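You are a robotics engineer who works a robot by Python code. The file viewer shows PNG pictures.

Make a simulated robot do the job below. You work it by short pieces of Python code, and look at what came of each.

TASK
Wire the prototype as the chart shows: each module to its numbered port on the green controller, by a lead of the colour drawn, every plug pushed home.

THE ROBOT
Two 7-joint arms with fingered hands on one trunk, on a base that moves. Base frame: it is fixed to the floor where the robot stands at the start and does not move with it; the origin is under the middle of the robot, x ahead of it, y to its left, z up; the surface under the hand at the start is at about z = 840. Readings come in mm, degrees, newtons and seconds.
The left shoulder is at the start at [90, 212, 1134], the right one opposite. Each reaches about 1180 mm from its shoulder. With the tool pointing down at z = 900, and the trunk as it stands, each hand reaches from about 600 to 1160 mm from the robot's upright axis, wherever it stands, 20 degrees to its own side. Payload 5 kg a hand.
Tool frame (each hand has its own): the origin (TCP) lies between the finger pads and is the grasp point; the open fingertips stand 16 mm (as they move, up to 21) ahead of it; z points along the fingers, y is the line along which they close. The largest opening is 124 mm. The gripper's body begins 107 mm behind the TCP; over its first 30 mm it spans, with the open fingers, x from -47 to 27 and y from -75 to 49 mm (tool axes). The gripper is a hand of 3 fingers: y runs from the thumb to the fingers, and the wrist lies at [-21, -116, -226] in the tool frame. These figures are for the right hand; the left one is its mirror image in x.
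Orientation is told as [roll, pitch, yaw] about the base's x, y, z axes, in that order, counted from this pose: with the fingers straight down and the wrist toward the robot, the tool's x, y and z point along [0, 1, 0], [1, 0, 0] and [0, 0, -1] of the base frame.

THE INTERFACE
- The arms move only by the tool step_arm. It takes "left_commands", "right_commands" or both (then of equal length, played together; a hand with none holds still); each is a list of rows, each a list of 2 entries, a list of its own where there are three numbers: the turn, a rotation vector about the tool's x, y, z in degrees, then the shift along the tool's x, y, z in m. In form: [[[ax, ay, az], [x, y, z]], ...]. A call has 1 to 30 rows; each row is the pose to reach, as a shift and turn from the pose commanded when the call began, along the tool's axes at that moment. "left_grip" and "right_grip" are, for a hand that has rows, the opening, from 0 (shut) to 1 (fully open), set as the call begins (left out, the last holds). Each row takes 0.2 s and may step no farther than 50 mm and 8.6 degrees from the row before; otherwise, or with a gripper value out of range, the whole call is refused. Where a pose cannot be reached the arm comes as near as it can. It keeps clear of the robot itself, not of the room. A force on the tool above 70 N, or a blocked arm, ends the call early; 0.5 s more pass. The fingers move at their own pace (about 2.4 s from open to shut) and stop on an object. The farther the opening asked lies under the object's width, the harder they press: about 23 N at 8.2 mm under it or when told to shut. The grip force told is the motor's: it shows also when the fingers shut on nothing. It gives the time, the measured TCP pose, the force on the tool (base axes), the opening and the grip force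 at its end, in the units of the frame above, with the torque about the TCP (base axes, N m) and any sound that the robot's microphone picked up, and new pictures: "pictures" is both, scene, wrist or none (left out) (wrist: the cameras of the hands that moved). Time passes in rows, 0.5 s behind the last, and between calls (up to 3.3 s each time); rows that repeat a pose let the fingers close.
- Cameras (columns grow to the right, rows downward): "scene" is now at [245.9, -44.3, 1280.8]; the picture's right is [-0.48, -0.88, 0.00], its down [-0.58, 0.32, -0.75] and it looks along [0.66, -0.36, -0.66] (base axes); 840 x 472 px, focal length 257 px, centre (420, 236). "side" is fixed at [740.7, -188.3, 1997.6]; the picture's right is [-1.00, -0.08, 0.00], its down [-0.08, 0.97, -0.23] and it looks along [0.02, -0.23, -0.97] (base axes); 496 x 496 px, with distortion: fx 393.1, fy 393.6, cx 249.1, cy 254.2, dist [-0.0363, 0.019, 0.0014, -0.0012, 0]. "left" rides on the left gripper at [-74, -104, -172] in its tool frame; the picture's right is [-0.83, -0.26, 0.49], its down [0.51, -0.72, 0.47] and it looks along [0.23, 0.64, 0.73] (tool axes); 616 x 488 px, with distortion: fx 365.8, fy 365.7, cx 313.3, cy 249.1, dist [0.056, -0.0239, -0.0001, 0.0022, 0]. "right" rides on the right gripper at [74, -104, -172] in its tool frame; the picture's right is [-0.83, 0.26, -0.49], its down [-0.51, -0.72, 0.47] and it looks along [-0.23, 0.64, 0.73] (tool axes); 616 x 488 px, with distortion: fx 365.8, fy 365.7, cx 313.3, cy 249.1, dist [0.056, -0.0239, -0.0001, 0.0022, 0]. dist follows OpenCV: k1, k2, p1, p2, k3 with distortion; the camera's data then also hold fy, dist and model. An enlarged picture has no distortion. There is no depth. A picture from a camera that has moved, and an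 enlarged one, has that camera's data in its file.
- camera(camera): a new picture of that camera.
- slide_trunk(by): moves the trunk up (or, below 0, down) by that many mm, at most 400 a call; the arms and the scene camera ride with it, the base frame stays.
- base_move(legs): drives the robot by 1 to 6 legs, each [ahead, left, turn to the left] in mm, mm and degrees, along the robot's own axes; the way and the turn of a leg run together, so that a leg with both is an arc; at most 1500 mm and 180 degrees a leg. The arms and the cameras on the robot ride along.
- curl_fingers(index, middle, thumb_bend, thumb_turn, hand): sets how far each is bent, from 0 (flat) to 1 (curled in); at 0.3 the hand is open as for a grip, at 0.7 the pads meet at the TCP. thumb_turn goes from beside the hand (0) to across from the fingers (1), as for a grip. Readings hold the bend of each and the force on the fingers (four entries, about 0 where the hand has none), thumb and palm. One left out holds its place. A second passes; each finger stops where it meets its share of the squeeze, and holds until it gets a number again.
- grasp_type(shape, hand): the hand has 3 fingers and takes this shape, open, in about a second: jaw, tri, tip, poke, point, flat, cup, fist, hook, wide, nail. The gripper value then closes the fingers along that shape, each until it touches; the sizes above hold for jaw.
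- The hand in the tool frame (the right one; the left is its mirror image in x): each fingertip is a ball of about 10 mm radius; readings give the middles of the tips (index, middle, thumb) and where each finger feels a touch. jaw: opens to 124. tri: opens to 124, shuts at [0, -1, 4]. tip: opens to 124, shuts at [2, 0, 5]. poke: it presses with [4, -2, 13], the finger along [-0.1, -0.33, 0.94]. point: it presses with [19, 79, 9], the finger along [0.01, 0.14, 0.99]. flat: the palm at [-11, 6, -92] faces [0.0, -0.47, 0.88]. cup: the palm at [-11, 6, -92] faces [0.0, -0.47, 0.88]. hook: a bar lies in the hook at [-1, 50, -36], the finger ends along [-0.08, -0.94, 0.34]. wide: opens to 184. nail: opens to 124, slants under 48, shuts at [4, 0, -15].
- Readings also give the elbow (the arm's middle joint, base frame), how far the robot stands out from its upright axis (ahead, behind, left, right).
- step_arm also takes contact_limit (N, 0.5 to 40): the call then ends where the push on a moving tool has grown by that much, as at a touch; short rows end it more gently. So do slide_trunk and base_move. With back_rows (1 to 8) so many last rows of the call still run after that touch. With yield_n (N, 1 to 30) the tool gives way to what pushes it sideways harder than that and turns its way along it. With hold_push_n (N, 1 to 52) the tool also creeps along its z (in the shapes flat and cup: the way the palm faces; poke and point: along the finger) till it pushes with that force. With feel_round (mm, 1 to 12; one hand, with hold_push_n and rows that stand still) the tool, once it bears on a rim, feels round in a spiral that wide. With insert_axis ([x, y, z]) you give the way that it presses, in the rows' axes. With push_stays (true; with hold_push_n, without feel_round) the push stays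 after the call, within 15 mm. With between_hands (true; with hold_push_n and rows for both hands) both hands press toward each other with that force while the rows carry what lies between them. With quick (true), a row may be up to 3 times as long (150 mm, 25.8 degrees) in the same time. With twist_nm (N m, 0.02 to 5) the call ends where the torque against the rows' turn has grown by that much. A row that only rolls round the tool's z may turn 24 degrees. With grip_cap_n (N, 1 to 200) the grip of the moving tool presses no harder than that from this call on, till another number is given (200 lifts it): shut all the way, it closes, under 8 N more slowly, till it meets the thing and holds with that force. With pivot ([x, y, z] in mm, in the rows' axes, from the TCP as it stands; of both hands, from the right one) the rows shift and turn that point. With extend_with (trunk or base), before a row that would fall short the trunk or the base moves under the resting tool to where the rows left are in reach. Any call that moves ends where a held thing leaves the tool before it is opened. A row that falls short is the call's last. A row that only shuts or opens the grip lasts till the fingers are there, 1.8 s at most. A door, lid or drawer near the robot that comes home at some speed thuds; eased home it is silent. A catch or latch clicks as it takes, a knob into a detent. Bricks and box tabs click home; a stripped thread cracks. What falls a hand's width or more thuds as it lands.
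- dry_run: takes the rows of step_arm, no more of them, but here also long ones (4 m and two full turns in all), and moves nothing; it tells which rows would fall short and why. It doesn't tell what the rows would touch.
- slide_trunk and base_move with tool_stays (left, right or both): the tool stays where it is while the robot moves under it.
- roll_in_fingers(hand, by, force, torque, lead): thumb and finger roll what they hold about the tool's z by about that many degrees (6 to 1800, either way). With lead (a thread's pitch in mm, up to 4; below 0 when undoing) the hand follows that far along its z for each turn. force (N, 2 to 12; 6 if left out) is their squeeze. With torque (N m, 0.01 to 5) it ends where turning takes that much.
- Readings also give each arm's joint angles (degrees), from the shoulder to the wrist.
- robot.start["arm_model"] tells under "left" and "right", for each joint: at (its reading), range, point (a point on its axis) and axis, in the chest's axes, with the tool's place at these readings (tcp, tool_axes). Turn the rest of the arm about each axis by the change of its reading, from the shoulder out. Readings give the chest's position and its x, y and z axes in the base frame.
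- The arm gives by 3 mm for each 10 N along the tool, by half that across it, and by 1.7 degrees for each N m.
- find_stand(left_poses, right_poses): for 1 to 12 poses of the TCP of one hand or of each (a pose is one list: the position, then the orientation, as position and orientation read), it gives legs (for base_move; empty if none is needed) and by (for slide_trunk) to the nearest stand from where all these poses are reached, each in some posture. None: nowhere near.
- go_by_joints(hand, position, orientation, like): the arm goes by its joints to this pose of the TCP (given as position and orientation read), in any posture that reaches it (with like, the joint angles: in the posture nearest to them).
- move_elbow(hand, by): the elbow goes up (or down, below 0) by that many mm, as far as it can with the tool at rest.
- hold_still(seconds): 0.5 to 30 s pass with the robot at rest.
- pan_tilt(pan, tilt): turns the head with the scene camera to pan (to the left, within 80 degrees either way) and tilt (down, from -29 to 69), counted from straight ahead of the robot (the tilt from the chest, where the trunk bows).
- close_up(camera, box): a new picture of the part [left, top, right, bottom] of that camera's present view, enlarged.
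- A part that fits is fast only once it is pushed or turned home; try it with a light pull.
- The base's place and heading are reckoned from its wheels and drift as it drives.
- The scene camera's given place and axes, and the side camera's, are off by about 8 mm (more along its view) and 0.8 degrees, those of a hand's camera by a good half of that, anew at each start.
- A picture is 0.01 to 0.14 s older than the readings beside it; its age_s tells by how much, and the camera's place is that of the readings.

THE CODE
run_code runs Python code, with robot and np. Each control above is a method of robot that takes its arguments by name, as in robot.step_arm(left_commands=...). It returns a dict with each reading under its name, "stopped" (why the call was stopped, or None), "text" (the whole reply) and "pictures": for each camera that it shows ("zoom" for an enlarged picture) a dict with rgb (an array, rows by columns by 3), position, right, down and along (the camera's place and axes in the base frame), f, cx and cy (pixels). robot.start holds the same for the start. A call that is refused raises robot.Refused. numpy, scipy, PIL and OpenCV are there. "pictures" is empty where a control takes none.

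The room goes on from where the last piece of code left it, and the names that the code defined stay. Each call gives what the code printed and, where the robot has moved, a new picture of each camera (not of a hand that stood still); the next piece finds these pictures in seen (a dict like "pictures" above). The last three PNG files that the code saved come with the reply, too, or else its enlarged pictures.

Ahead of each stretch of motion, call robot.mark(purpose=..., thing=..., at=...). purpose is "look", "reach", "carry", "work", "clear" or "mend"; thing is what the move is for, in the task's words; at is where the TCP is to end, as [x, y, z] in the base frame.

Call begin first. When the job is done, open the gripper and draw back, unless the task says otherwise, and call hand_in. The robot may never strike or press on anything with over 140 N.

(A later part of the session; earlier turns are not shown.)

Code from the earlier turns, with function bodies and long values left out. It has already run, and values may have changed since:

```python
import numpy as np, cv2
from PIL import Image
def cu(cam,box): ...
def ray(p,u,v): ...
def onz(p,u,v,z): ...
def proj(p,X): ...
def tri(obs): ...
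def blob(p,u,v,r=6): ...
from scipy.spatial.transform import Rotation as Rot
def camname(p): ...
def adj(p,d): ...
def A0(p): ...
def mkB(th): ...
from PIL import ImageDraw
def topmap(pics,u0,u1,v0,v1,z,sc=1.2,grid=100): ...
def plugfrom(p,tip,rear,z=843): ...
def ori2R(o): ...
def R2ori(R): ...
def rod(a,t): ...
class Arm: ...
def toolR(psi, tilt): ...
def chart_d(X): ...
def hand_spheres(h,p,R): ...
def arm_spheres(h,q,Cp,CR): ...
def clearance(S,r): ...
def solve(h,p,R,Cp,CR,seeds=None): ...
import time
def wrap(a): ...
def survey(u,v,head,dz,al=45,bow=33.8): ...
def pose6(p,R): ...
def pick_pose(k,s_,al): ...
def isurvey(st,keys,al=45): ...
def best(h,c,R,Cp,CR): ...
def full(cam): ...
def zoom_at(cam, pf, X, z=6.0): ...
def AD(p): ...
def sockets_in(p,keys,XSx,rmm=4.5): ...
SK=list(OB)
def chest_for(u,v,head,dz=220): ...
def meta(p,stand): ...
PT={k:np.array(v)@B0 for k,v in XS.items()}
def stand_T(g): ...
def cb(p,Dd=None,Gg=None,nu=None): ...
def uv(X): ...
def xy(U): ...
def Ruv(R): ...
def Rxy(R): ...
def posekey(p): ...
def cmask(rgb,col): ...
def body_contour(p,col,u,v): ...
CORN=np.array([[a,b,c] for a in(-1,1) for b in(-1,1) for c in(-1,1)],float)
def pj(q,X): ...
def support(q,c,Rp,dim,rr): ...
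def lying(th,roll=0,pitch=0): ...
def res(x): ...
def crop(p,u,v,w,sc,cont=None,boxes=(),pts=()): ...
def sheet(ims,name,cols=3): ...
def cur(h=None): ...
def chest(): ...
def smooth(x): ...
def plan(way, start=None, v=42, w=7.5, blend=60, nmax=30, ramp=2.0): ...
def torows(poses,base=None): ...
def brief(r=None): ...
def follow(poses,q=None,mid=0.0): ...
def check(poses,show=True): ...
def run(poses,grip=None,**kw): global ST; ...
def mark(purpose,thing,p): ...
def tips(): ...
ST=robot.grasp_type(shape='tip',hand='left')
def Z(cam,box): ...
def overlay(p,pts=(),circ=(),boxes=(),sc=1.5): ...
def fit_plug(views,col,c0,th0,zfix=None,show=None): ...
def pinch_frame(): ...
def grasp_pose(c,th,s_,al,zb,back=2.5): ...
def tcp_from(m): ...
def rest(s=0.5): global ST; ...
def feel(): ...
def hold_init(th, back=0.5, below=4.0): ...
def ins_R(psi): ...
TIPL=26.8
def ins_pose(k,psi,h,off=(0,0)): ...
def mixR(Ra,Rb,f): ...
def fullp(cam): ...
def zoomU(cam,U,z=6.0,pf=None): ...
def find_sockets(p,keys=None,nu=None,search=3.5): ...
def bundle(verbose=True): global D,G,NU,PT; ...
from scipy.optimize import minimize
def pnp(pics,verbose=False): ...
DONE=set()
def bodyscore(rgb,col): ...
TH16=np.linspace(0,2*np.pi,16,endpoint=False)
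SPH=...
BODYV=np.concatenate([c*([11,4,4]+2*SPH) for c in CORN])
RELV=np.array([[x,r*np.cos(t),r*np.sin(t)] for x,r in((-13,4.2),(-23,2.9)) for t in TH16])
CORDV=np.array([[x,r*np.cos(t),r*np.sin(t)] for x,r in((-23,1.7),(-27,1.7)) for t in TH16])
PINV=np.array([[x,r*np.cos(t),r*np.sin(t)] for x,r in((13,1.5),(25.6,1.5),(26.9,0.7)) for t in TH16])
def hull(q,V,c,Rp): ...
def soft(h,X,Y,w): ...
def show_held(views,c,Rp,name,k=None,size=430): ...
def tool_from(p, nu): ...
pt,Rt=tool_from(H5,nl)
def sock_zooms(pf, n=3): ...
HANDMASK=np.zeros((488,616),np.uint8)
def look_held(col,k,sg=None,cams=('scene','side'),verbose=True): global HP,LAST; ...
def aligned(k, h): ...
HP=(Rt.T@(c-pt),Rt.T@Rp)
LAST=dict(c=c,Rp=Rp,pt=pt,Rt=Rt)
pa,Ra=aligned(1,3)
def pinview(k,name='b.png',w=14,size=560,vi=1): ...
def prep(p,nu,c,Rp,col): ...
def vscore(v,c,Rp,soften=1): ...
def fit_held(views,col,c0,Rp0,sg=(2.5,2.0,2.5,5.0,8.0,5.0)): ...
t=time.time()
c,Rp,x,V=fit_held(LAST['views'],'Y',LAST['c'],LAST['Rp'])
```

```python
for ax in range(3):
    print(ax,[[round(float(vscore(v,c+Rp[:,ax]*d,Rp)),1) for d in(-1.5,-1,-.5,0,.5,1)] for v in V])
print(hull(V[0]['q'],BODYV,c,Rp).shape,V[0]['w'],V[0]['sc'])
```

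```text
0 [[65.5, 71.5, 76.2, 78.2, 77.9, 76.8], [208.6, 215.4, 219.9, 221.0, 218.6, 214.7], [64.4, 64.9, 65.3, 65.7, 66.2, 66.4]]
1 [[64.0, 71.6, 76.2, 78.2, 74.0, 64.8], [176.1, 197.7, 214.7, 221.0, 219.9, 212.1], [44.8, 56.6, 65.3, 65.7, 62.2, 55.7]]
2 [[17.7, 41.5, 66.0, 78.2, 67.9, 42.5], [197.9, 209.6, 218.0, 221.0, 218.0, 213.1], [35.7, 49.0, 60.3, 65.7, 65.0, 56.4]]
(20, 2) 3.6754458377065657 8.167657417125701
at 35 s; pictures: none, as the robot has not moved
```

```python
p,R=cur();o=np.array([0.9,1.3,0]);p_start=p.copy()
ps=[(p+o+[0,0,-0.5],R)]+[(p+o+[0,0,-1.0*i],R) for i in range(1,19)]
mark('work','first yellow lead into port 1',ps[-1][0])
run(ps,contact_limit=5);feel();print('went down',p_start[2]-cur()[0][2])
look_held('Y',1)
```

```text
t 38.7 stop: stopped in row 16 (left hand): the force on the tool changed by as much as was asked; the commanded pose now lies on the row's line, as far along as the tool got | tcp [ 840.5 -144.3  901.3] F [ 0.2 -0.   1. ] w 6.7 gf 22.6 | q [-4.4, 31.2, 32.5, 110.5, 76.1, -83.7, -9.0] elbow [399.  77. 972.]
    left joints allow a turn about the tool's z of: [170.0, -160.0]
    stopped in row 16 (left hand): the force on the tool changed by as much as was asked; the commanded pose now lies on the row's line, as far along as the tool got
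tips [[-3.6, 10.9, 4.7], [12.9, -3.6, -71.4], [-1.5, -14.8, 2.7]] z [np.float64(898.9), np.float64(900.2)] forces [21.5, 0.1, 0.0, 0.0, 20.6, 0.0] touch [[-3.1, 5.3, 5.2], None, [-3.1, -7.0, 2.7]]
went down 12.800000000000068
left n 14 nu [ 0.02 -0.16  1.1  -0.13 -0.19 -0.07] rms 0.12
fit change [ 0.1 -0.   0.1 -4.2 -1.3 -0.4] | tip-socket [ 0.1  -0.49 -7.4 ] | tilt u,v deg [-1.1 -1.6] | rel pinch [4.3 3.  4.1] | vis-read [1.1 1.  0.8]
at 39 s; pictures: scene, left, side, a.png
```

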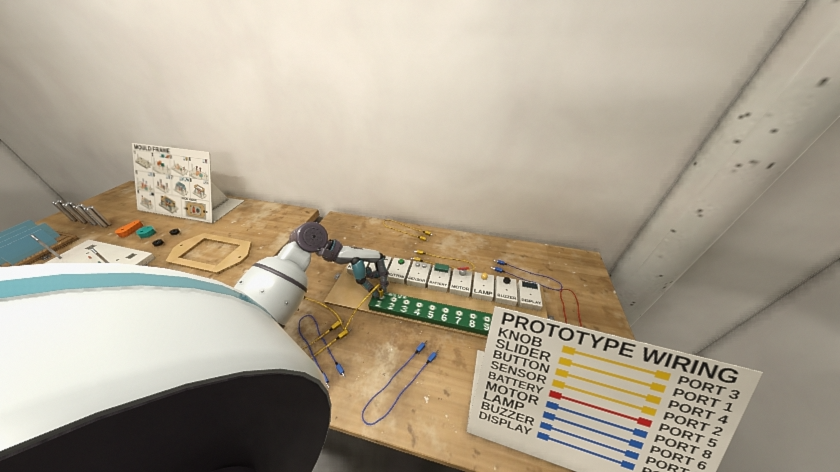

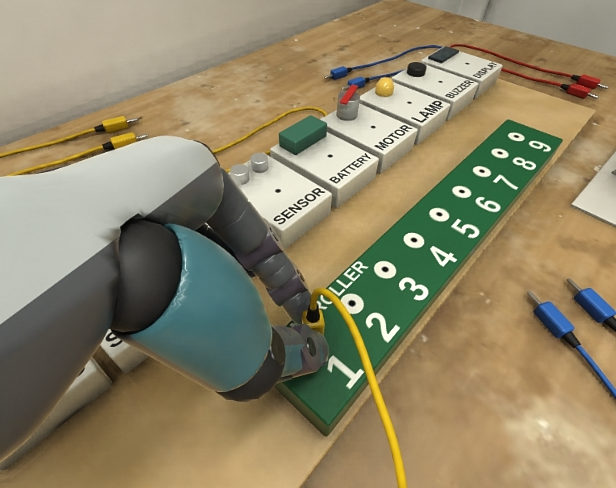

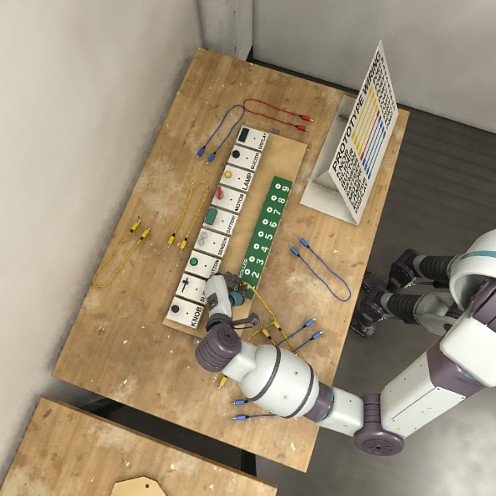

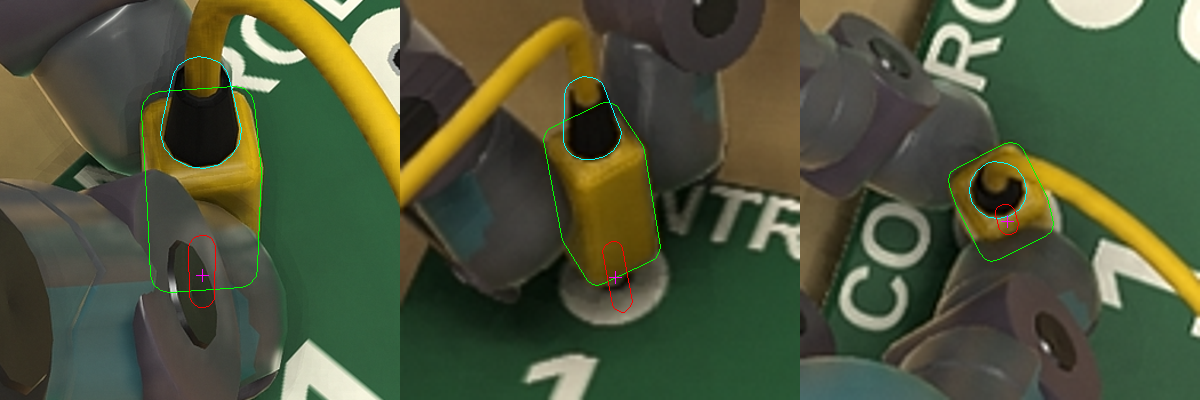

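```python
p,R=cur();dn=R.T@np.array([0,0,-1.]);p_start=p.copy()
mark('work','first yellow lead into port 1',p-[0,0,6.5])
run([(p,R)]*8,hold_push_n=16,insert_axis=dn.round(4).tolist());feel();print('went down',p_start[2]-cur()[0][2])
look_held('Y',1)
```

```text
t 40.4 stop: None | tcp [ 839.5 -144.5  894.7] F [ 0.4  0.  17.3] w 7.3 gf 23.4 | q [-4.5, 30.8, 32.2, 109.7, 76.1, -83.1, -10.0] elbow [394.  75. 972.]
    left joints allow a turn about the tool's z of: [170.0, -160.0]
    heard: snap
tips [[-3.6, 10.9, 4.7], [12.9, -3.6, -71.4], [-1.5, -14.8, 2.7]] z [np.float64(892.4), np.float64(893.5)] forces [24.5, 0.0, 0.1, 0.1, 24.0, 0.0] touch [[-4.0, 4.6, 5.0], None, [-1.5, -6.9, 2.9]]
went down 6.599999999999909
left n 14 nu [-0.83  0.53  0.99 -0.04 -0.12 -0.07] rms 0.12
fit change [-1.1  0.   0.2 -0.8 -0.   0.3] | tip-socket [  0.12  -0.62 -13.16] | tilt u,v deg [-0.6 -2. ] | rel pinch [3.1 3.  4.4] | vis-read [1.9 1.4 0.5]
at 40 s; pictures: scene, left, side, a.png
```

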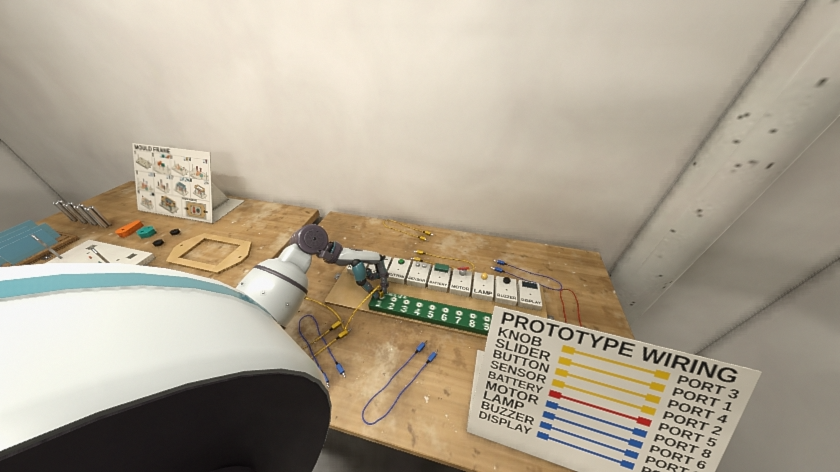

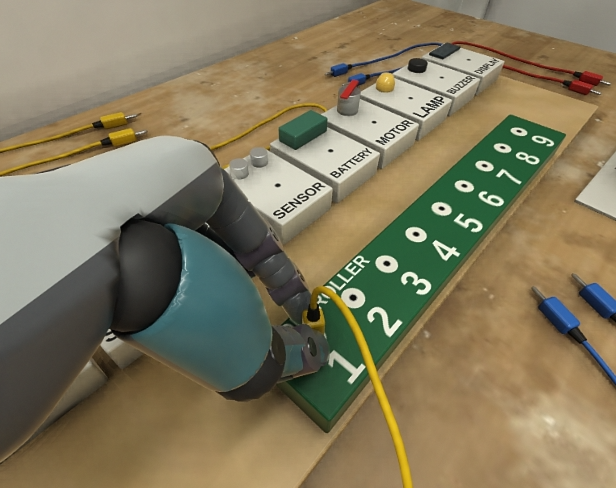

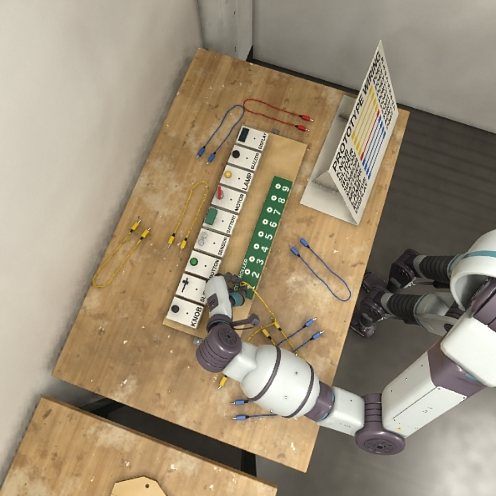

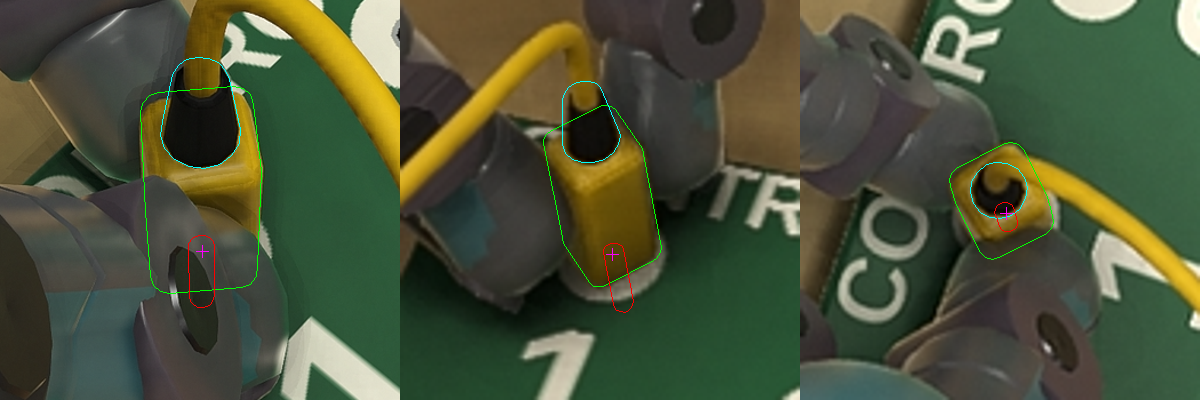

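```python
p,R=cur();p_start=p.copy()
mark('work','light pull on the plug in port 1',p+[0,0,1])
run([(p+[0,0,0.4*i],R) for i in range(1,9)],contact_limit=2.5);feel();print('went up',cur()[0][2]-p_start[2])
look_held('Y',1)
```

```text
t 42.1 stop: stopped in row 6 (left hand): the force on the tool changed by as much as was asked; the commanded pose now lies on the row's line, as far along as the tool got | tcp [ 840.7 -145.5  895.8] F [0.1 0.2 2. ] w 7.0 gf 23.2 | q [-4.6, 31.0, 32.2, 110.0, 76.0, -83.2, -9.6] elbow [396.  74. 966.]
    left joints allow a turn about the tool's z of: [170.0, -160.0]
    stopped in row 6 (left hand): the force on the tool changed by as much as was asked; the commanded pose now lies on the row's line, as far along as the tool got
tips [[-4.8, 11.8, 4.8], [12.9, -3.6, -71.4], [-1.5, -14.8, 2.7]] z [np.float64(894.0), np.float64(894.6)] forces [20.9, 0.0, 0.1, 0.0, 20.7, 0.1] touch [[-5.1, 5.8, 5.3], None, [-2.0, -7.7, 4.8]]
went up 1.099999999999909
left n 14 nu [-0.33  0.79 -0.61 -0.07 -0.09 -0.18] rms 0.13
fit change [ 0.6 -0.2  0.3  3.1  1.1  0.8] | tip-socket [  0.33  -0.61 -13.27] | tilt u,v deg [ 0.6 -1.6] | rel pinch [4.  2.4 4.1] | vis-read [ 0.7  2.4 -0.1]
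at 42 s; pictures: scene, side, a.png
```

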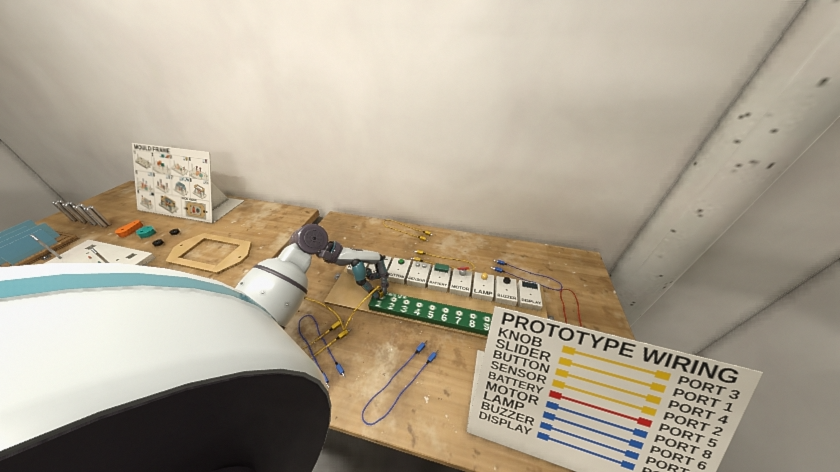

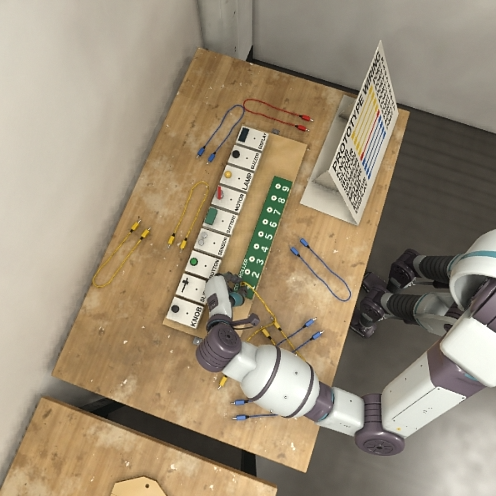

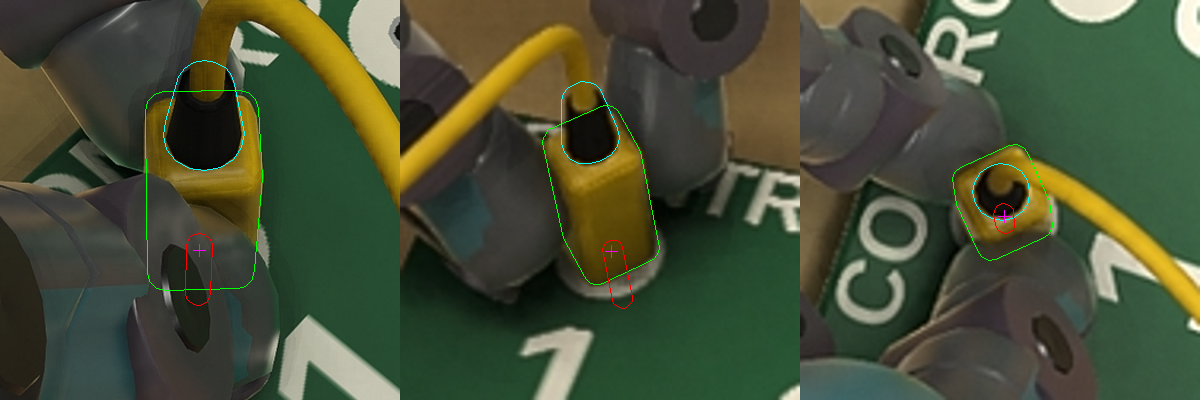

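```python
p,R=cur();p_start=p.copy();up=R.T@np.array([0,0,1.])
run([(p,R)]*4,hold_push_n=3,insert_axis=up.round(4).tolist());feel();print('went up',cur()[0][2]-p_start[2])
look_held('Y',1)
```

```text
t 43.3 stop: None | tcp [ 839.9 -144.   897.4] F [-0.6  0.8 -5.3] w 6.7 gf 23.3 | q [-4.6, 31.0, 32.2, 110.2, 75.9, -83.2, -9.5] elbow [396.  74. 968.]
    left joints allow a turn about the tool's z of: [170.0, -160.0]
tips [[-4.8, 11.8, 4.8], [12.9, -3.6, -71.4], [0.0, -14.8, 2.3]] z [np.float64(895.6), np.float64(895.8)] forces [19.4, 0.1, 0.0, 0.0, 20.4, 0.0] touch [[-4.2, 5.9, 4.8], None, [-2.0, -7.7, 4.0]]
went up 1.6000000000000227
left n 14 nu [ 0.55 -0.75 -0.07 -0.   -0.14 -0.02] rms 0.13
fit change [ 0.4 -0.2 -0.2  3.1  0.3  0.6] | tip-socket [  0.33  -0.73 -12.97] | tilt u,v deg [ 1.2 -1.8] | rel pinch [4.2 2.6 4.6] | vis-read [ 1.3  0.5 -1. ]
at 43 s; pictures: scene, side, a.png
```

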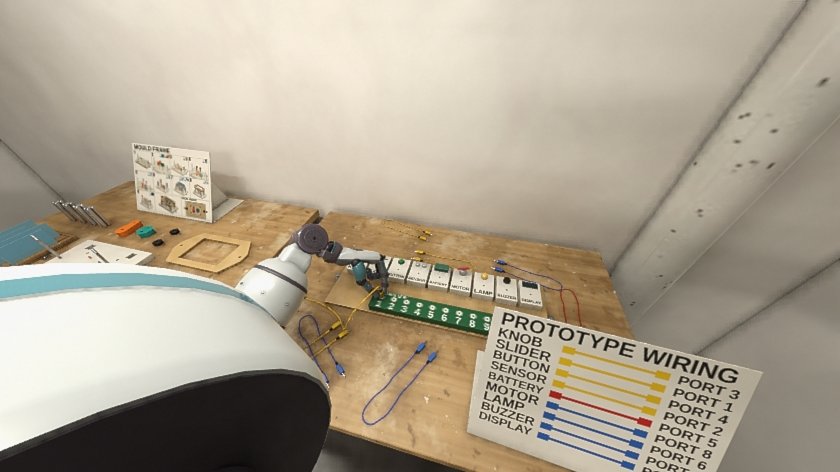

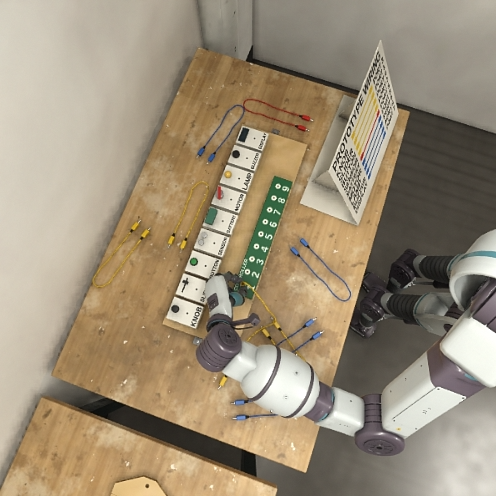

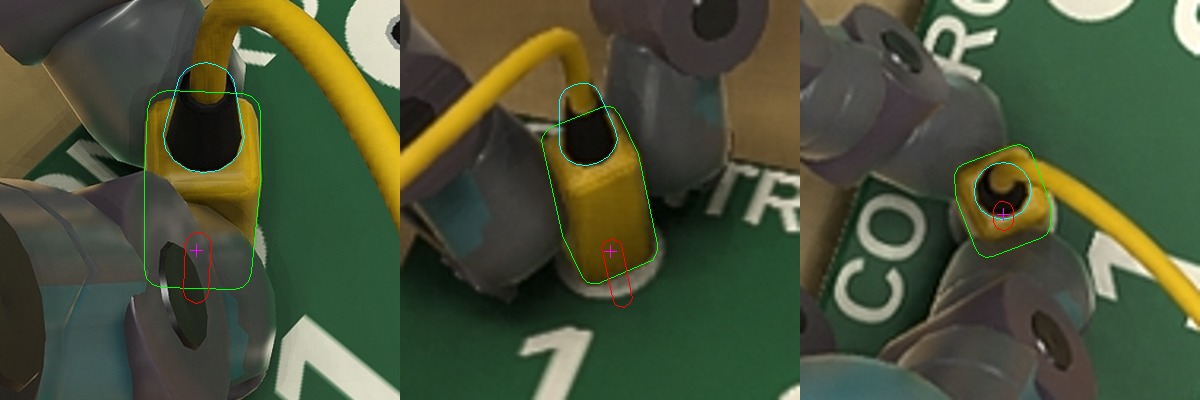

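```python
DONE.add(1)
a=Z('scene',[260,270,400,349]);b=Z('side',[190,330,290,430])
```

```text
at 43 s; pictures: 153_zoom.png, 154_zoom.png
```

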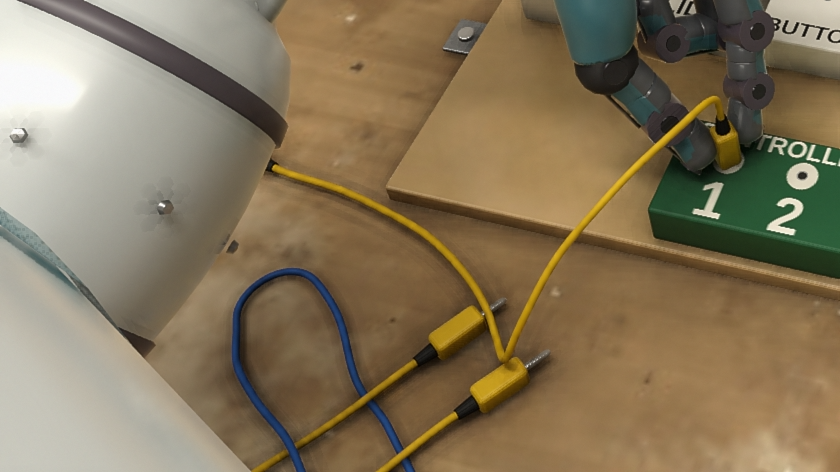

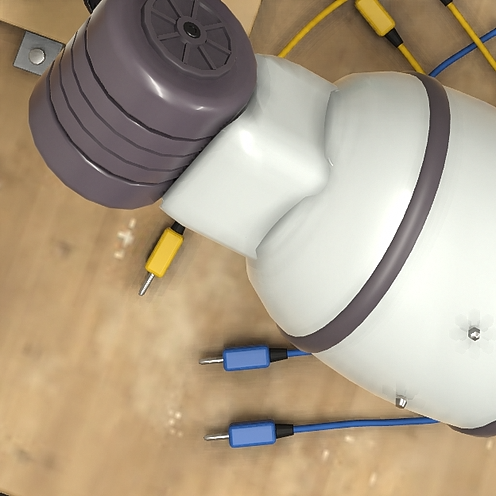

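```python
ZP=845.0
def prep_l(p,nu,c,Rp,col):
    v=prep(p,nu,c,Rp,col);v['bg']=v['bg']+0.6*v['fg'];v['fg']=0.4*v['fg'];return v
def fit_lying(views,col,c0,th0,free=False):
    V=[prep_l(p,nu,np.array(c0,float),lying(th0),col) for p,nu in views]
    sg=np.array([8,8,0.7 if not free else 6,20,2 if not free else 25,2 if not free else 20.]);k=np.array([1,1,1,4,4,4.])
    def pose(x): return np.array(c0,float)+x[:3],lying(th0+4*x[3],4*x[4],4*x[5])
    def f(x,so):
        c,Rp=pose(x);return -sum(vscore(v,c,Rp,so) for v in V)+1.5*np.sum((x*k/sg)**2)
    x=np.zeros(6)
    for so in(8,3,1):
        g=lambda x:np.array([(f(x+e,so)-f(x-e,so))/0.1 for e in np.eye(6)*0.05])
        x=minimize(lambda x:f(x,so),x,jac=g,method='BFGS',options=dict(maxiter=14,gtol=0.2)).x
    c,Rp=pose(x);return c,th0+4*x[3],Rp,x*k
def locate(col,c0,th0,cams=('side','scene'),free=False,name='a.png'):
    views=[]
    for cam in cams:
        a=zoomU(cam,c0,z=6 if cam!='left' else 3.5);views.append((a,np.zeros(6)))
    c,th,Rp,x=fit_lying(views,col,[c0[0],c0[1],ZP] if not free else c0,th0,free)
    print('plug at',c.round(1),'th',round(th,1),'change',x.round(1));show_held(views,c,Rp,name,size=300);return c,th
def guess(p,body,tip,z=ZP):
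    q=cb(p);c=onz(q,*body,z);t=onz(q,*tip,z);return c,np.degrees(np.arctan2(*(t-c)[[1,0]]))
c0,th0=guess(b,(165,252),(141,294))
cP,thP=locate('Y',c0,th0,cams=('side',))
TI=np.array([-2.7,15.0,4.6]);TT=np.array([-0.2,-17,3.4])
OFF=np.array([3.3,1.0,0])   # where the fingers really are, less the reading
ZB=851.3
def pick_target(c,th,s_,al,back=3.0,zb=None):
    pg,Rg=grasp_pose(c,th,s_,al,zb or ZB,back);return pg-OFF,Rg
def release(open_=21):
    p,R=cur();run([(p-[0,0,1.0],R)]*2,grip=open_/124)
pg,Rg=pick_target(cP,thP,1,57)
p,R=cur()
way=[(p-25*R[:,2]+[0,0,25],R),(p+[0,70,95],mixR(R,Rg,0.25)),(pg+[0,-10,95],mixR(R,Rg,0.92)),(pg+[0,0,28],Rg)]
ps=plan(way,v=32,w=7.5,blend=60);check(ps)
mark('clear','plug in port 1',way[0][0]);release();print(ST['left_finger forces'])
mark('reach','first yellow lead, second plug',pg)
run(plan(way,v=32,w=7.5,blend=60))
cP2,thP2=locate('Y',cP,thP,cams=('side','left'))
```

```text
plug at [799.3 118.9 845. ] th 80.0 change [ 0.8 -0.   0.   0.9  2.6 -0.6]
17 rows; model ok True margin 7 arm clr(chart,table,wall) [343.  98. 404.] hand clr [341.  19. 360.] end q [-27.  21.  26. 128. -28. -61.   4.] elbow [215.  78. 997.]
dry: every row is in reach
left fingertips at the last pose, as now bent (base frame): [[817.0, -112.0, 877.0], [777.0, -153.0, 932.0], [793.0, -100.0, 880.0]]
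t 46.1 stop: None | tcp [ 840.1 -143.9  897.6] F [0.3 0.5 0.2] w 21.3 gf 0.0 | q [-4.6, 31.0, 32.2, 110.1, 76.0, -83.2, -9.5] elbow [398.  75. 968.]
    left joints allow a turn about the tool's z of: [170.0, -160.0]
[0.0, 0.0, 0.1, 0.0, 0.0, 0.0]
t 49.9 stop: None | tcp [794.3 109.1 880.8] F [ 0.3 -0.6 -0.1] w 21.2 gf 0.1 | q [-26.4, 20.5, 26.3, 127.6, -28.3, -60.9, 3.6] elbow [214.  70. 991.]
    left joints allow a turn about the tool's z of: [190.0, -40.0]
plug at [798.9 119.3 846.9] th 78.1 change [-0.5  0.4  1.9 -1.9  1.5  0.3]
at 50 s; pictures: scene, left, side, a.png
```

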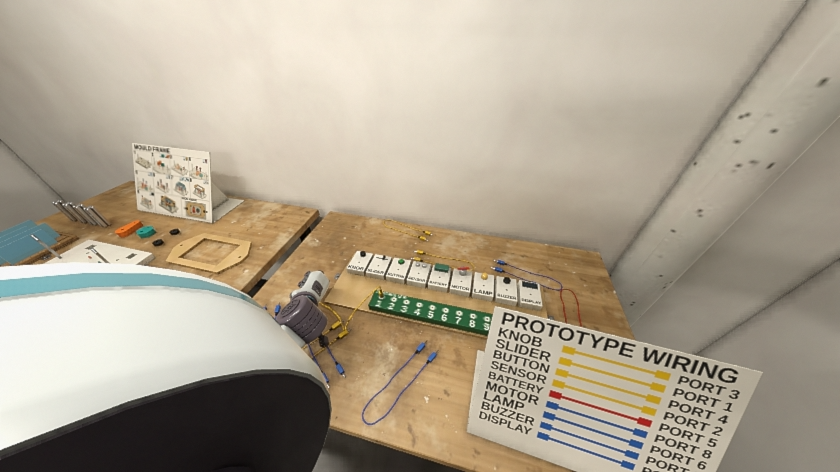

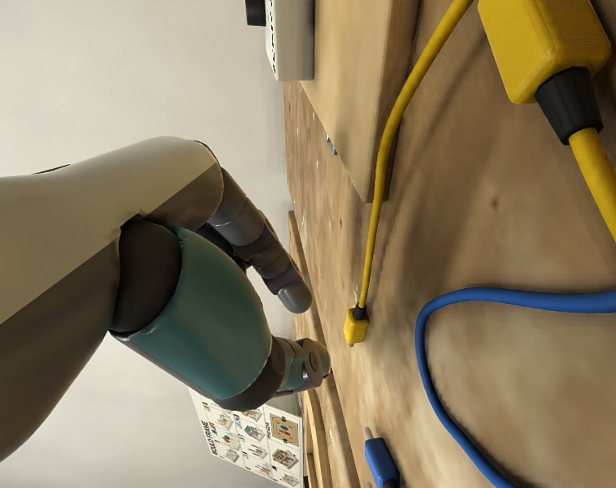

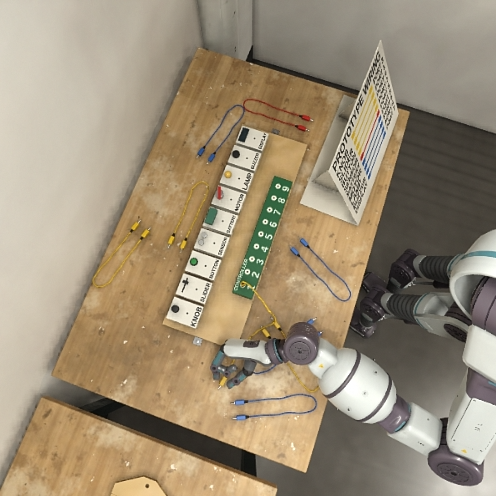

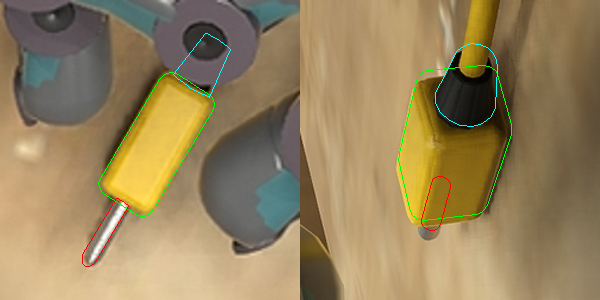

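```python
def down(): return (cur()[1].T@np.array([0,0,-1.])).round(4).tolist()
def descend_close(shift=(0,0),R2=None,zb=None):
    p,R=cur();R2=R if R2 is None else R2;m,_=pinch_frame();g=p+R@m;h=g[2]-(zb or ZB)
    hs=list(np.linspace(h,4,max(2,int(np.ceil((h-4)/5))+1))[1:])+[2.5,1.2,0,-1,-2,-3,-4,-5]
    ps=[]
    for a in hs:
        f=smooth((h-a)/max(h-9,1));Rr=mixR(R,R2,f);ps.append((g+[shift[0]*f,shift[1]*f,a-h]-Rr@m,Rr))
    run(ps,contact_limit=2.5);feel()
    p,R=cur();zz=(p+R@m)[2]
    if zz>(zb or ZB)+2.6: print('stopped high',zz);return False
    run([(p,R)]*4,grip=0.0,hold_push_n=3,insert_axis=down());feel()
    return ST['left_finger_force']>10 and ST['left_gripper_width']>4
ok=descend_close(shift=(0.2,1.0));print(ok)
def pinchview(c):
    a=Z('left',[255,275,385,378]);b=zoomU('side',c);u,v=pj(cb(b),c)[0][0]
    sheet([Image.fromarray(a['rgb']).resize((454,360)),crop(b,u,v,80,2.25)],'a.png',2)
pinchview(cP2)
```

```text
t 52.8 stop: stopped in row 12 (left hand): the force on the tool changed by as much as was asked; the commanded pose now lies on the row's line, as far along as the tool got | tcp [795.5 114.  854. ] F [ 0.1 -0.2  0.8] w 22.0 gf 0.0 | q [-26.2, 19.7, 25.3, 124.5, -30.5, -58.1, 5.7] elbow [210.  67. 988.]
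    left joints allow a turn about the tool's z of: [180.0, -40.0]
    stopped in row 12 (left hand): the force on the tool changed by as much as was asked; the commanded pose now lies on the row's line, as far along as the tool got
tips [[-2.5, 20.1, 4.9], [13.1, -5.0, -57.9], [0.5, -21.2, 3.5]] z [np.float64(851.0), np.float64(850.7)] forces [0.0, 0.0, 0.0, 0.0, 1.0, 0.1] touch [None, None, [-4.7, -25.5, 15.7]]
t 55.0 stop: None | tcp [794.7 111.6 853.6] F [-0.   0.8  3.5] w 7.9 gf 23.3 | q [-26.1, 19.6, 25.2, 124.4, -30.7, -58.0, 5.8] elbow [212.  63. 989.]
    left joints allow a turn about the tool's z of: [180.0, -40.0]
tips [[-2.9, 11.3, 4.9], [12.7, -3.6, -70.2], [1.1, -14.0, 3.7]] z [np.float64(849.5), np.float64(851.3)] forces [21.6, 0.0, 0.1, 0.1, 21.2, 0.0] touch [[-1.8, 4.4, 5.2], None, [0.2, -7.1, 3.2]]
True
at 55 s; pictures: scene, left, side, a.png
```

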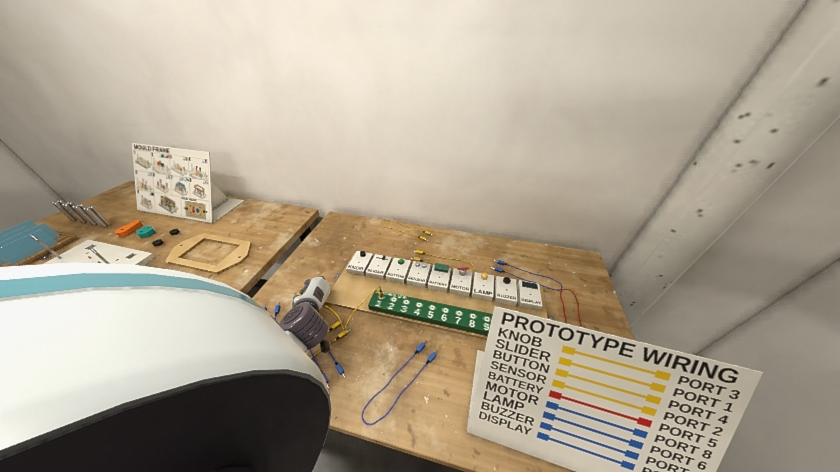

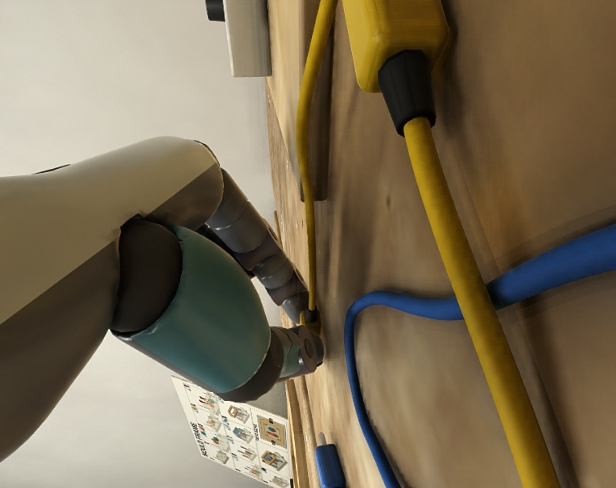

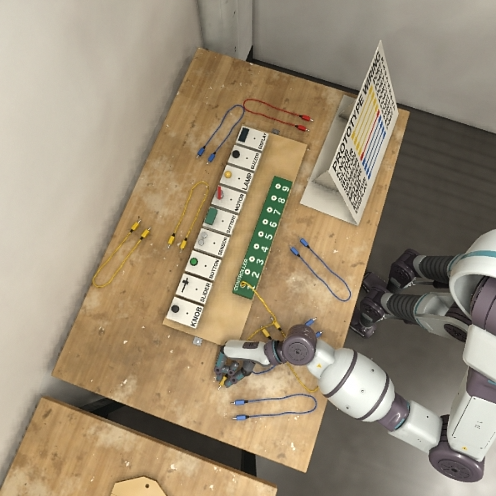

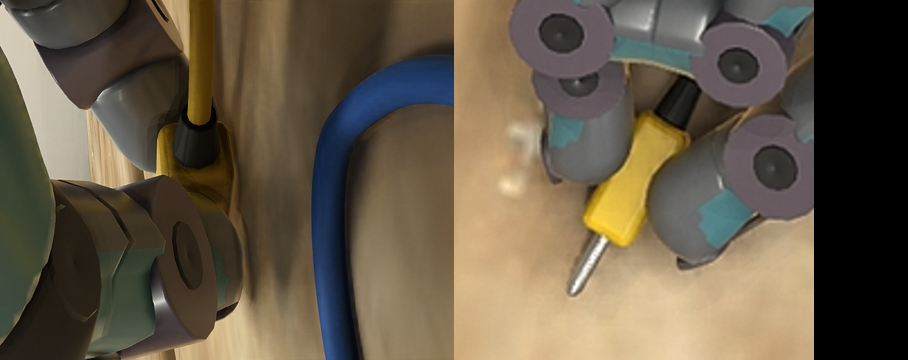

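```python
VR=np.array([1.4,1.4,0])   # tool by the hand camera, less the reading
def hold_init2(th,back=2.0):
    c,Rp=hold_init(th,back=back,below=4.0);return c+2.5*Rp[:,1],Rp
def hover_pose(k,psi,h=8):
    p,R=ins_pose(k,psi,h);return p-VR,R
HP=hold_init2(79,back=1.0)
p,R=cur();pi,Ri=hover_pose('slider',-45)
way=[(p+[0,0,25],R),(p+[25,-30,95],mixR(R,Ri,0.25)),(pi+[-15,25,60],mixR(R,Ri,0.92)),(pi+[0,0,28],Ri),(pi,Ri)]
ps=plan(way,v=26,w=7,blend=40,ramp=3);check(ps)
mark('carry','first yellow lead to the slider',pi)
run(ps);feel()
look_held('Y','slider');pinview('slider',size=400)
```

```text
19 rows; model ok True margin 11 arm clr(chart,table,wall) [342.  76. 278.] hand clr [341.  -6. 243.] end q [  8.  45.  23.  89.  85. -82. -15.] elbow [ 517.  116. 1032.]
dry: every row is in reach
left fingertips at the last pose, as now bent (base frame): [[912.0, -358.0, 912.0], [946.0, -316.0, 967.0], [900.0, -336.0, 913.0]]
t 59.1 stop: None | tcp [961.5 -88.5 912.7] F [-0.8 -0.1 -0.2] w 7.7 gf 23.1 | q [8.6, 44.8, 23.2, 88.5, 84.8, -82.5, -15.8] elbow [ 519.  112. 1030.]
    left joints allow a turn about the tool's z of: [100.0, -200.0]
tips [[-2.9, 11.3, 4.9], [12.3, -2.5, -71.6], [0.0, -14.2, 3.5]] z [np.float64(909.6), np.float64(910.4)] forces [20.7, 0.0, 0.0, 0.0, 20.7, 0.1] touch [[-3.3, 5.4, 5.1], None, [-0.9, -7.1, 3.5]]
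left n 11 nu [-0.03 -1.23  0.56 -0.05 -0.15 -0.06] rms 0.17
fit change [1.9 0.7 0.5 0.9 0.9 1.1] | tip-socket [ 3.72 -0.12  3.22] | tilt u,v deg [ 1.3 -0.3] | rel pinch [3.3 3.2 4.1] | vis-read [2.1 0.9 0.2]
px per mm 14.461258432785323
at 59 s; pictures: scene, left, side, a.png, b.png
```

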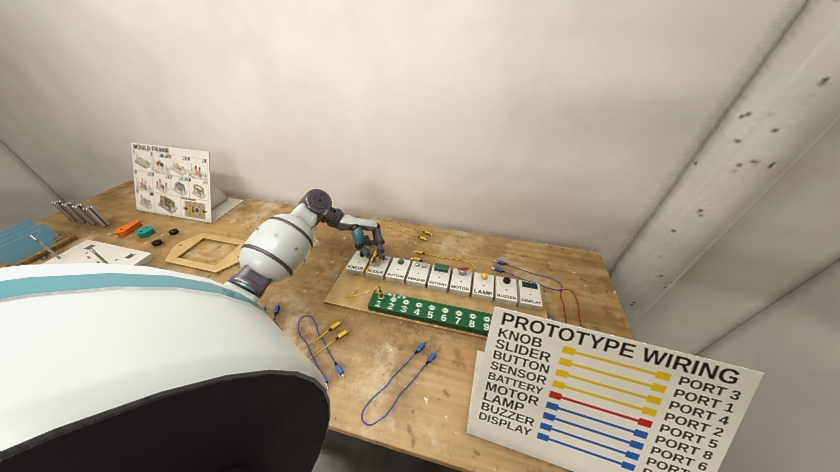

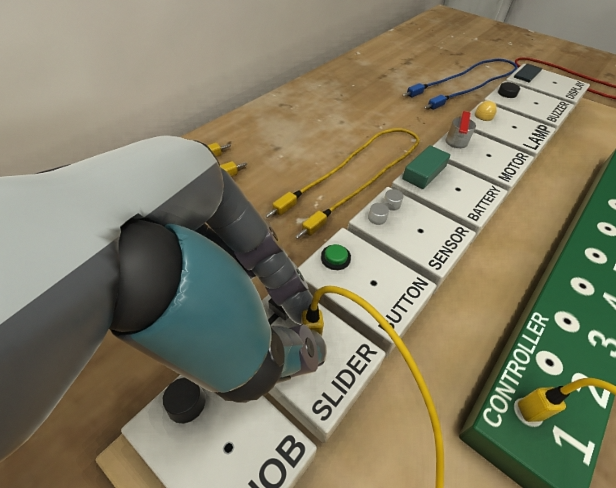

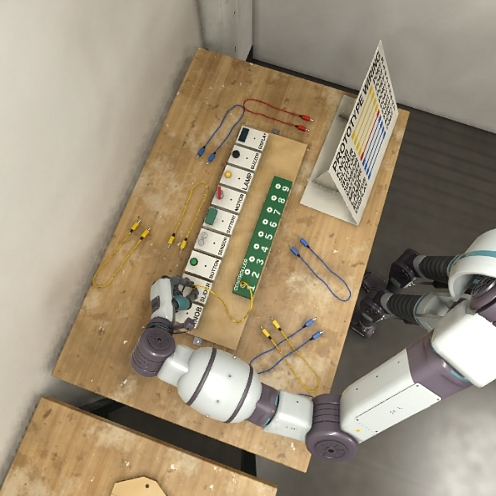

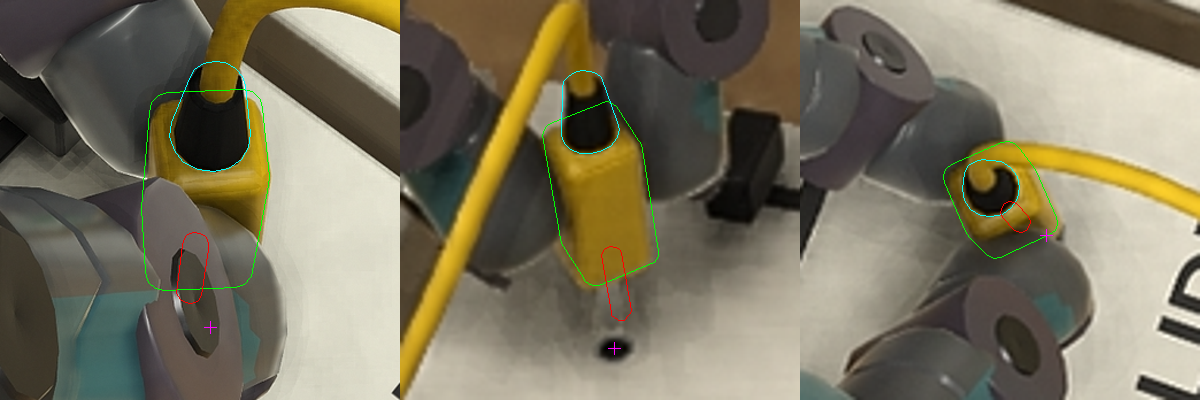

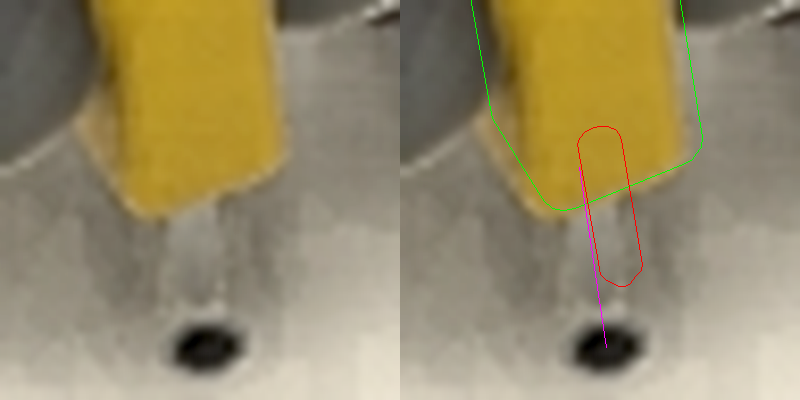

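```python
def setmodel(L=26,W=12,r=2,r0=4.2,r1=2.9,lr=10):
    global BODYV,RELV,CORDV
    BODYV=np.concatenate([c*(np.array([L/2-r,W/2-r,W/2-r])+r*SPH) for c in CORN])
    RELV=np.array([[x,q*np.cos(t),q*np.sin(t)] for x,q in((-L/2,r0),(-L/2-lr,r1)) for t in TH16])
    CORDV=np.array([[x,q*np.cos(t),q*np.sin(t)] for x,q in((-L/2-lr,1.75),(-L/2-lr-6,1.75)) for t in TH16])
def segdist(X,Y,a,b):
    d=b-a;t=np.clip(((X-a[0])*d[0]+(Y-a[1])*d[1])/(d@d+1e-9),0,1);return np.hypot(X-a[0]-t*d[0],Y-a[1]-t*d[1])
def colour_maps(rgb,col):
    a=rgb.astype(np.float32)+2;r,g,bl=a[...,0],a[...,1],a[...,2]
    if col=='Y': s=np.minimum((0.44-bl/r)*6,(g/r-0.55)*8);s=np.minimum(np.minimum(s,(r-42)/15),(1.0-g/r)*8)
    if col=='B': s=np.minimum((bl/r-1.30)*3,(bl/g-1.22)*6)
    if col=='R': s=np.minimum((0.52-g/r)*6,(r-40)/15)
    bs=np.clip(s*0.5+0.5,0,1);mx=rgb.max(2).astype(np.float32);mn=rgb.min(2).astype(np.float32)
    bk=np.clip((36-mx)/12+0.5,0,1)*(1-bs)*np.clip((18-(mx-mn))/8,0,1)
    return a,bs,bk
FING=None   # (tool position, tool axes) when the fingers are near
def prep(p,nu,c,Rp,col):
    q=cb(p,nu=nu);P,z=pj(q,c+np.r_[BODYV,CORDV]@Rp.T);sc=q['f']/z.mean();H,W=p['rgb'].shape[:2]
    l,t=np.maximum(P.min(0)-7*sc,0).astype(int);r_,b=np.minimum(P.max(0)+7*sc,[W-1,H-1]).astype(int)
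    st=max(1,int(sc/3));rgb=(cv2.GaussianBlur(p['rgb'],(0,0),0.4*st) if st>1 else p['rgb'])[t:b:st,l:r_:st]
    Y,X=np.mgrid[t:b:st,l:r_:st];a,bs,bk=colour_maps(rgb,col);r,g,bl=a[...,0],a[...,1],a[...,2];mx=a.max(2);mn=a.min(2)
    grey=np.clip((0.50-(mx-mn)/mx)*8,0,1);teal=((bl>r*1.15)&(g>bl*0.82)&(g<bl*1.25))
    occ=np.zeros(X.shape,bool)
    if FING is not None:
        pt,Rt=FING;T=tips()+[0,2.7,0];vd=q['position']-c;vd/=np.linalg.norm(vd)
        for a_,b_,r0 in[(T[2],T[2]+[0,-13,-21],11.5),(T[2]+[0,-13,-21],T[2]+[0,-28,-52],15.5),(T[0],T[0]+[0,8,-19],10.5),(T[0]+[0,8,-19],T[0]+[0,22,-42],14),(T[1],T[1]+[0,5,25],12),(T[1]+[0,5,25],T[1]+[0,35,30],15)]:
            A_,B_=pt+Rt@a_,pt+Rt@b_
            if max((A_-c)@vd,(B_-c)@vd)<0 or (p['cam']=='left' and a_[1]>0): continue
            PP,zz=pj(q,[A_,B_]);occ|=segdist(X,Y,PP[0],PP[1])<r0*q['f']/zz.min()
    fg=np.maximum(grey,teal)*(1-bs)*(1-bk)*occ
    # pale, mirroring faces count for neither side
    if col=='Y': pale=(bl/r<0.62)&(bl/r>0.40)&(r>140)&(PALE)
    elif col=='B': pale=(bl/r>1.12)&(bl/g>1.08)
    else: pale=(g/r<0.62)&(bl/r>0.4)&(g/bl<1.25)
    fg=np.maximum(fg,pale*(1-bs)*(1-bk))
    bg=np.clip(1-bs-bk-fg,0,1)
    return dict(q=q,X=X.ravel().astype(np.float32),Y=Y.ravel().astype(np.float32),bs=bs.ravel(),bk=bk.ravel(),fg=fg.ravel(),bg=bg.ravel(),w=max(1.3*st,0.45*sc),area=(st/sc)**2,p=p,nu=nu,sc=sc,shape=X.shape)
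PALE=True;FING=(LAST['pt'],LAST['Rt'])
def vscore(v,c,Rp,soften=1):
    q=v['q'];w=v['w']*soften
    mb=soft(hull(q,BODYV,c,Rp),v['X'],v['Y'],w);mr=soft(hull(q,RELV,c,Rp),v['X'],v['Y'],w)
    if (q['position']-c)@Rp[:,0]<-13:
        mc=soft(hull(q,CORDV,c,Rp),v['X'],v['Y'],w);mr=mr*(1-mc);mb=mb*(1-mr)*(1-mc)
    else: mr=mr*(1-mb)
    return v['area']*((mb*(v['bs']-v['bg']-v['bk'])).sum()+0.7*(mr*(v['bk']-v['bg']-v['bs']-0.1*v['fg'])).sum())
V=[prep(p,nu,LAST['c'],LAST['Rp'],'Y') for p,nu in LAST['views']]
def f(x):
    setmodel(*(np.array([26,12,2,4.2,2.9,10])+x[6:]));c=LAST['c']+LAST['Rp']@x[:3];Rp=LAST['Rp']@Rot.from_rotvec(np.radians(4*x[3:6])).as_matrix()
    return -sum(vscore(v,c,Rp) for v in V)+0.1*np.sum(x[:6]**2)+1.0*np.sum(x[6:]**2)
s=minimize(f,np.zeros(12),jac=lambda x:np.array([(f(x+e)-f(x-e))/0.1 for e in np.eye(12)*0.05]),method='BFGS',options=dict(maxiter=30,gtol=0.1));x=s.x;f(x)
print(x[:6],np.array([26,12,2,4.2,2.9,10])+x[6:])
c=LAST['c']+LAST['Rp']@x[:3];Rp=LAST['Rp']@Rot.from_rotvec(np.radians(4*x[3:6])).as_matrix()
print(c+TIPL*Rp[:,0]-PT['slider'],np.degrees(Rp[:2,0]))
keep=(LAST['c'],LAST['Rp']);LAST['c'],LAST['Rp']=c,Rp
show_held(LAST['views'],c,Rp,'a.png','slider',size=400);pinview('slider',size=400)
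```

```text
[ 0.23 -0.65  0.1  -0.34 -0.06 -0.49] [25.91 11.91  2.52  3.57  2.61  8.93]
[2.48 0.84 2.97] [-0.22  0.92]
px per mm 14.469051898345592
at 59 s; pictures: a.png, b.png
```

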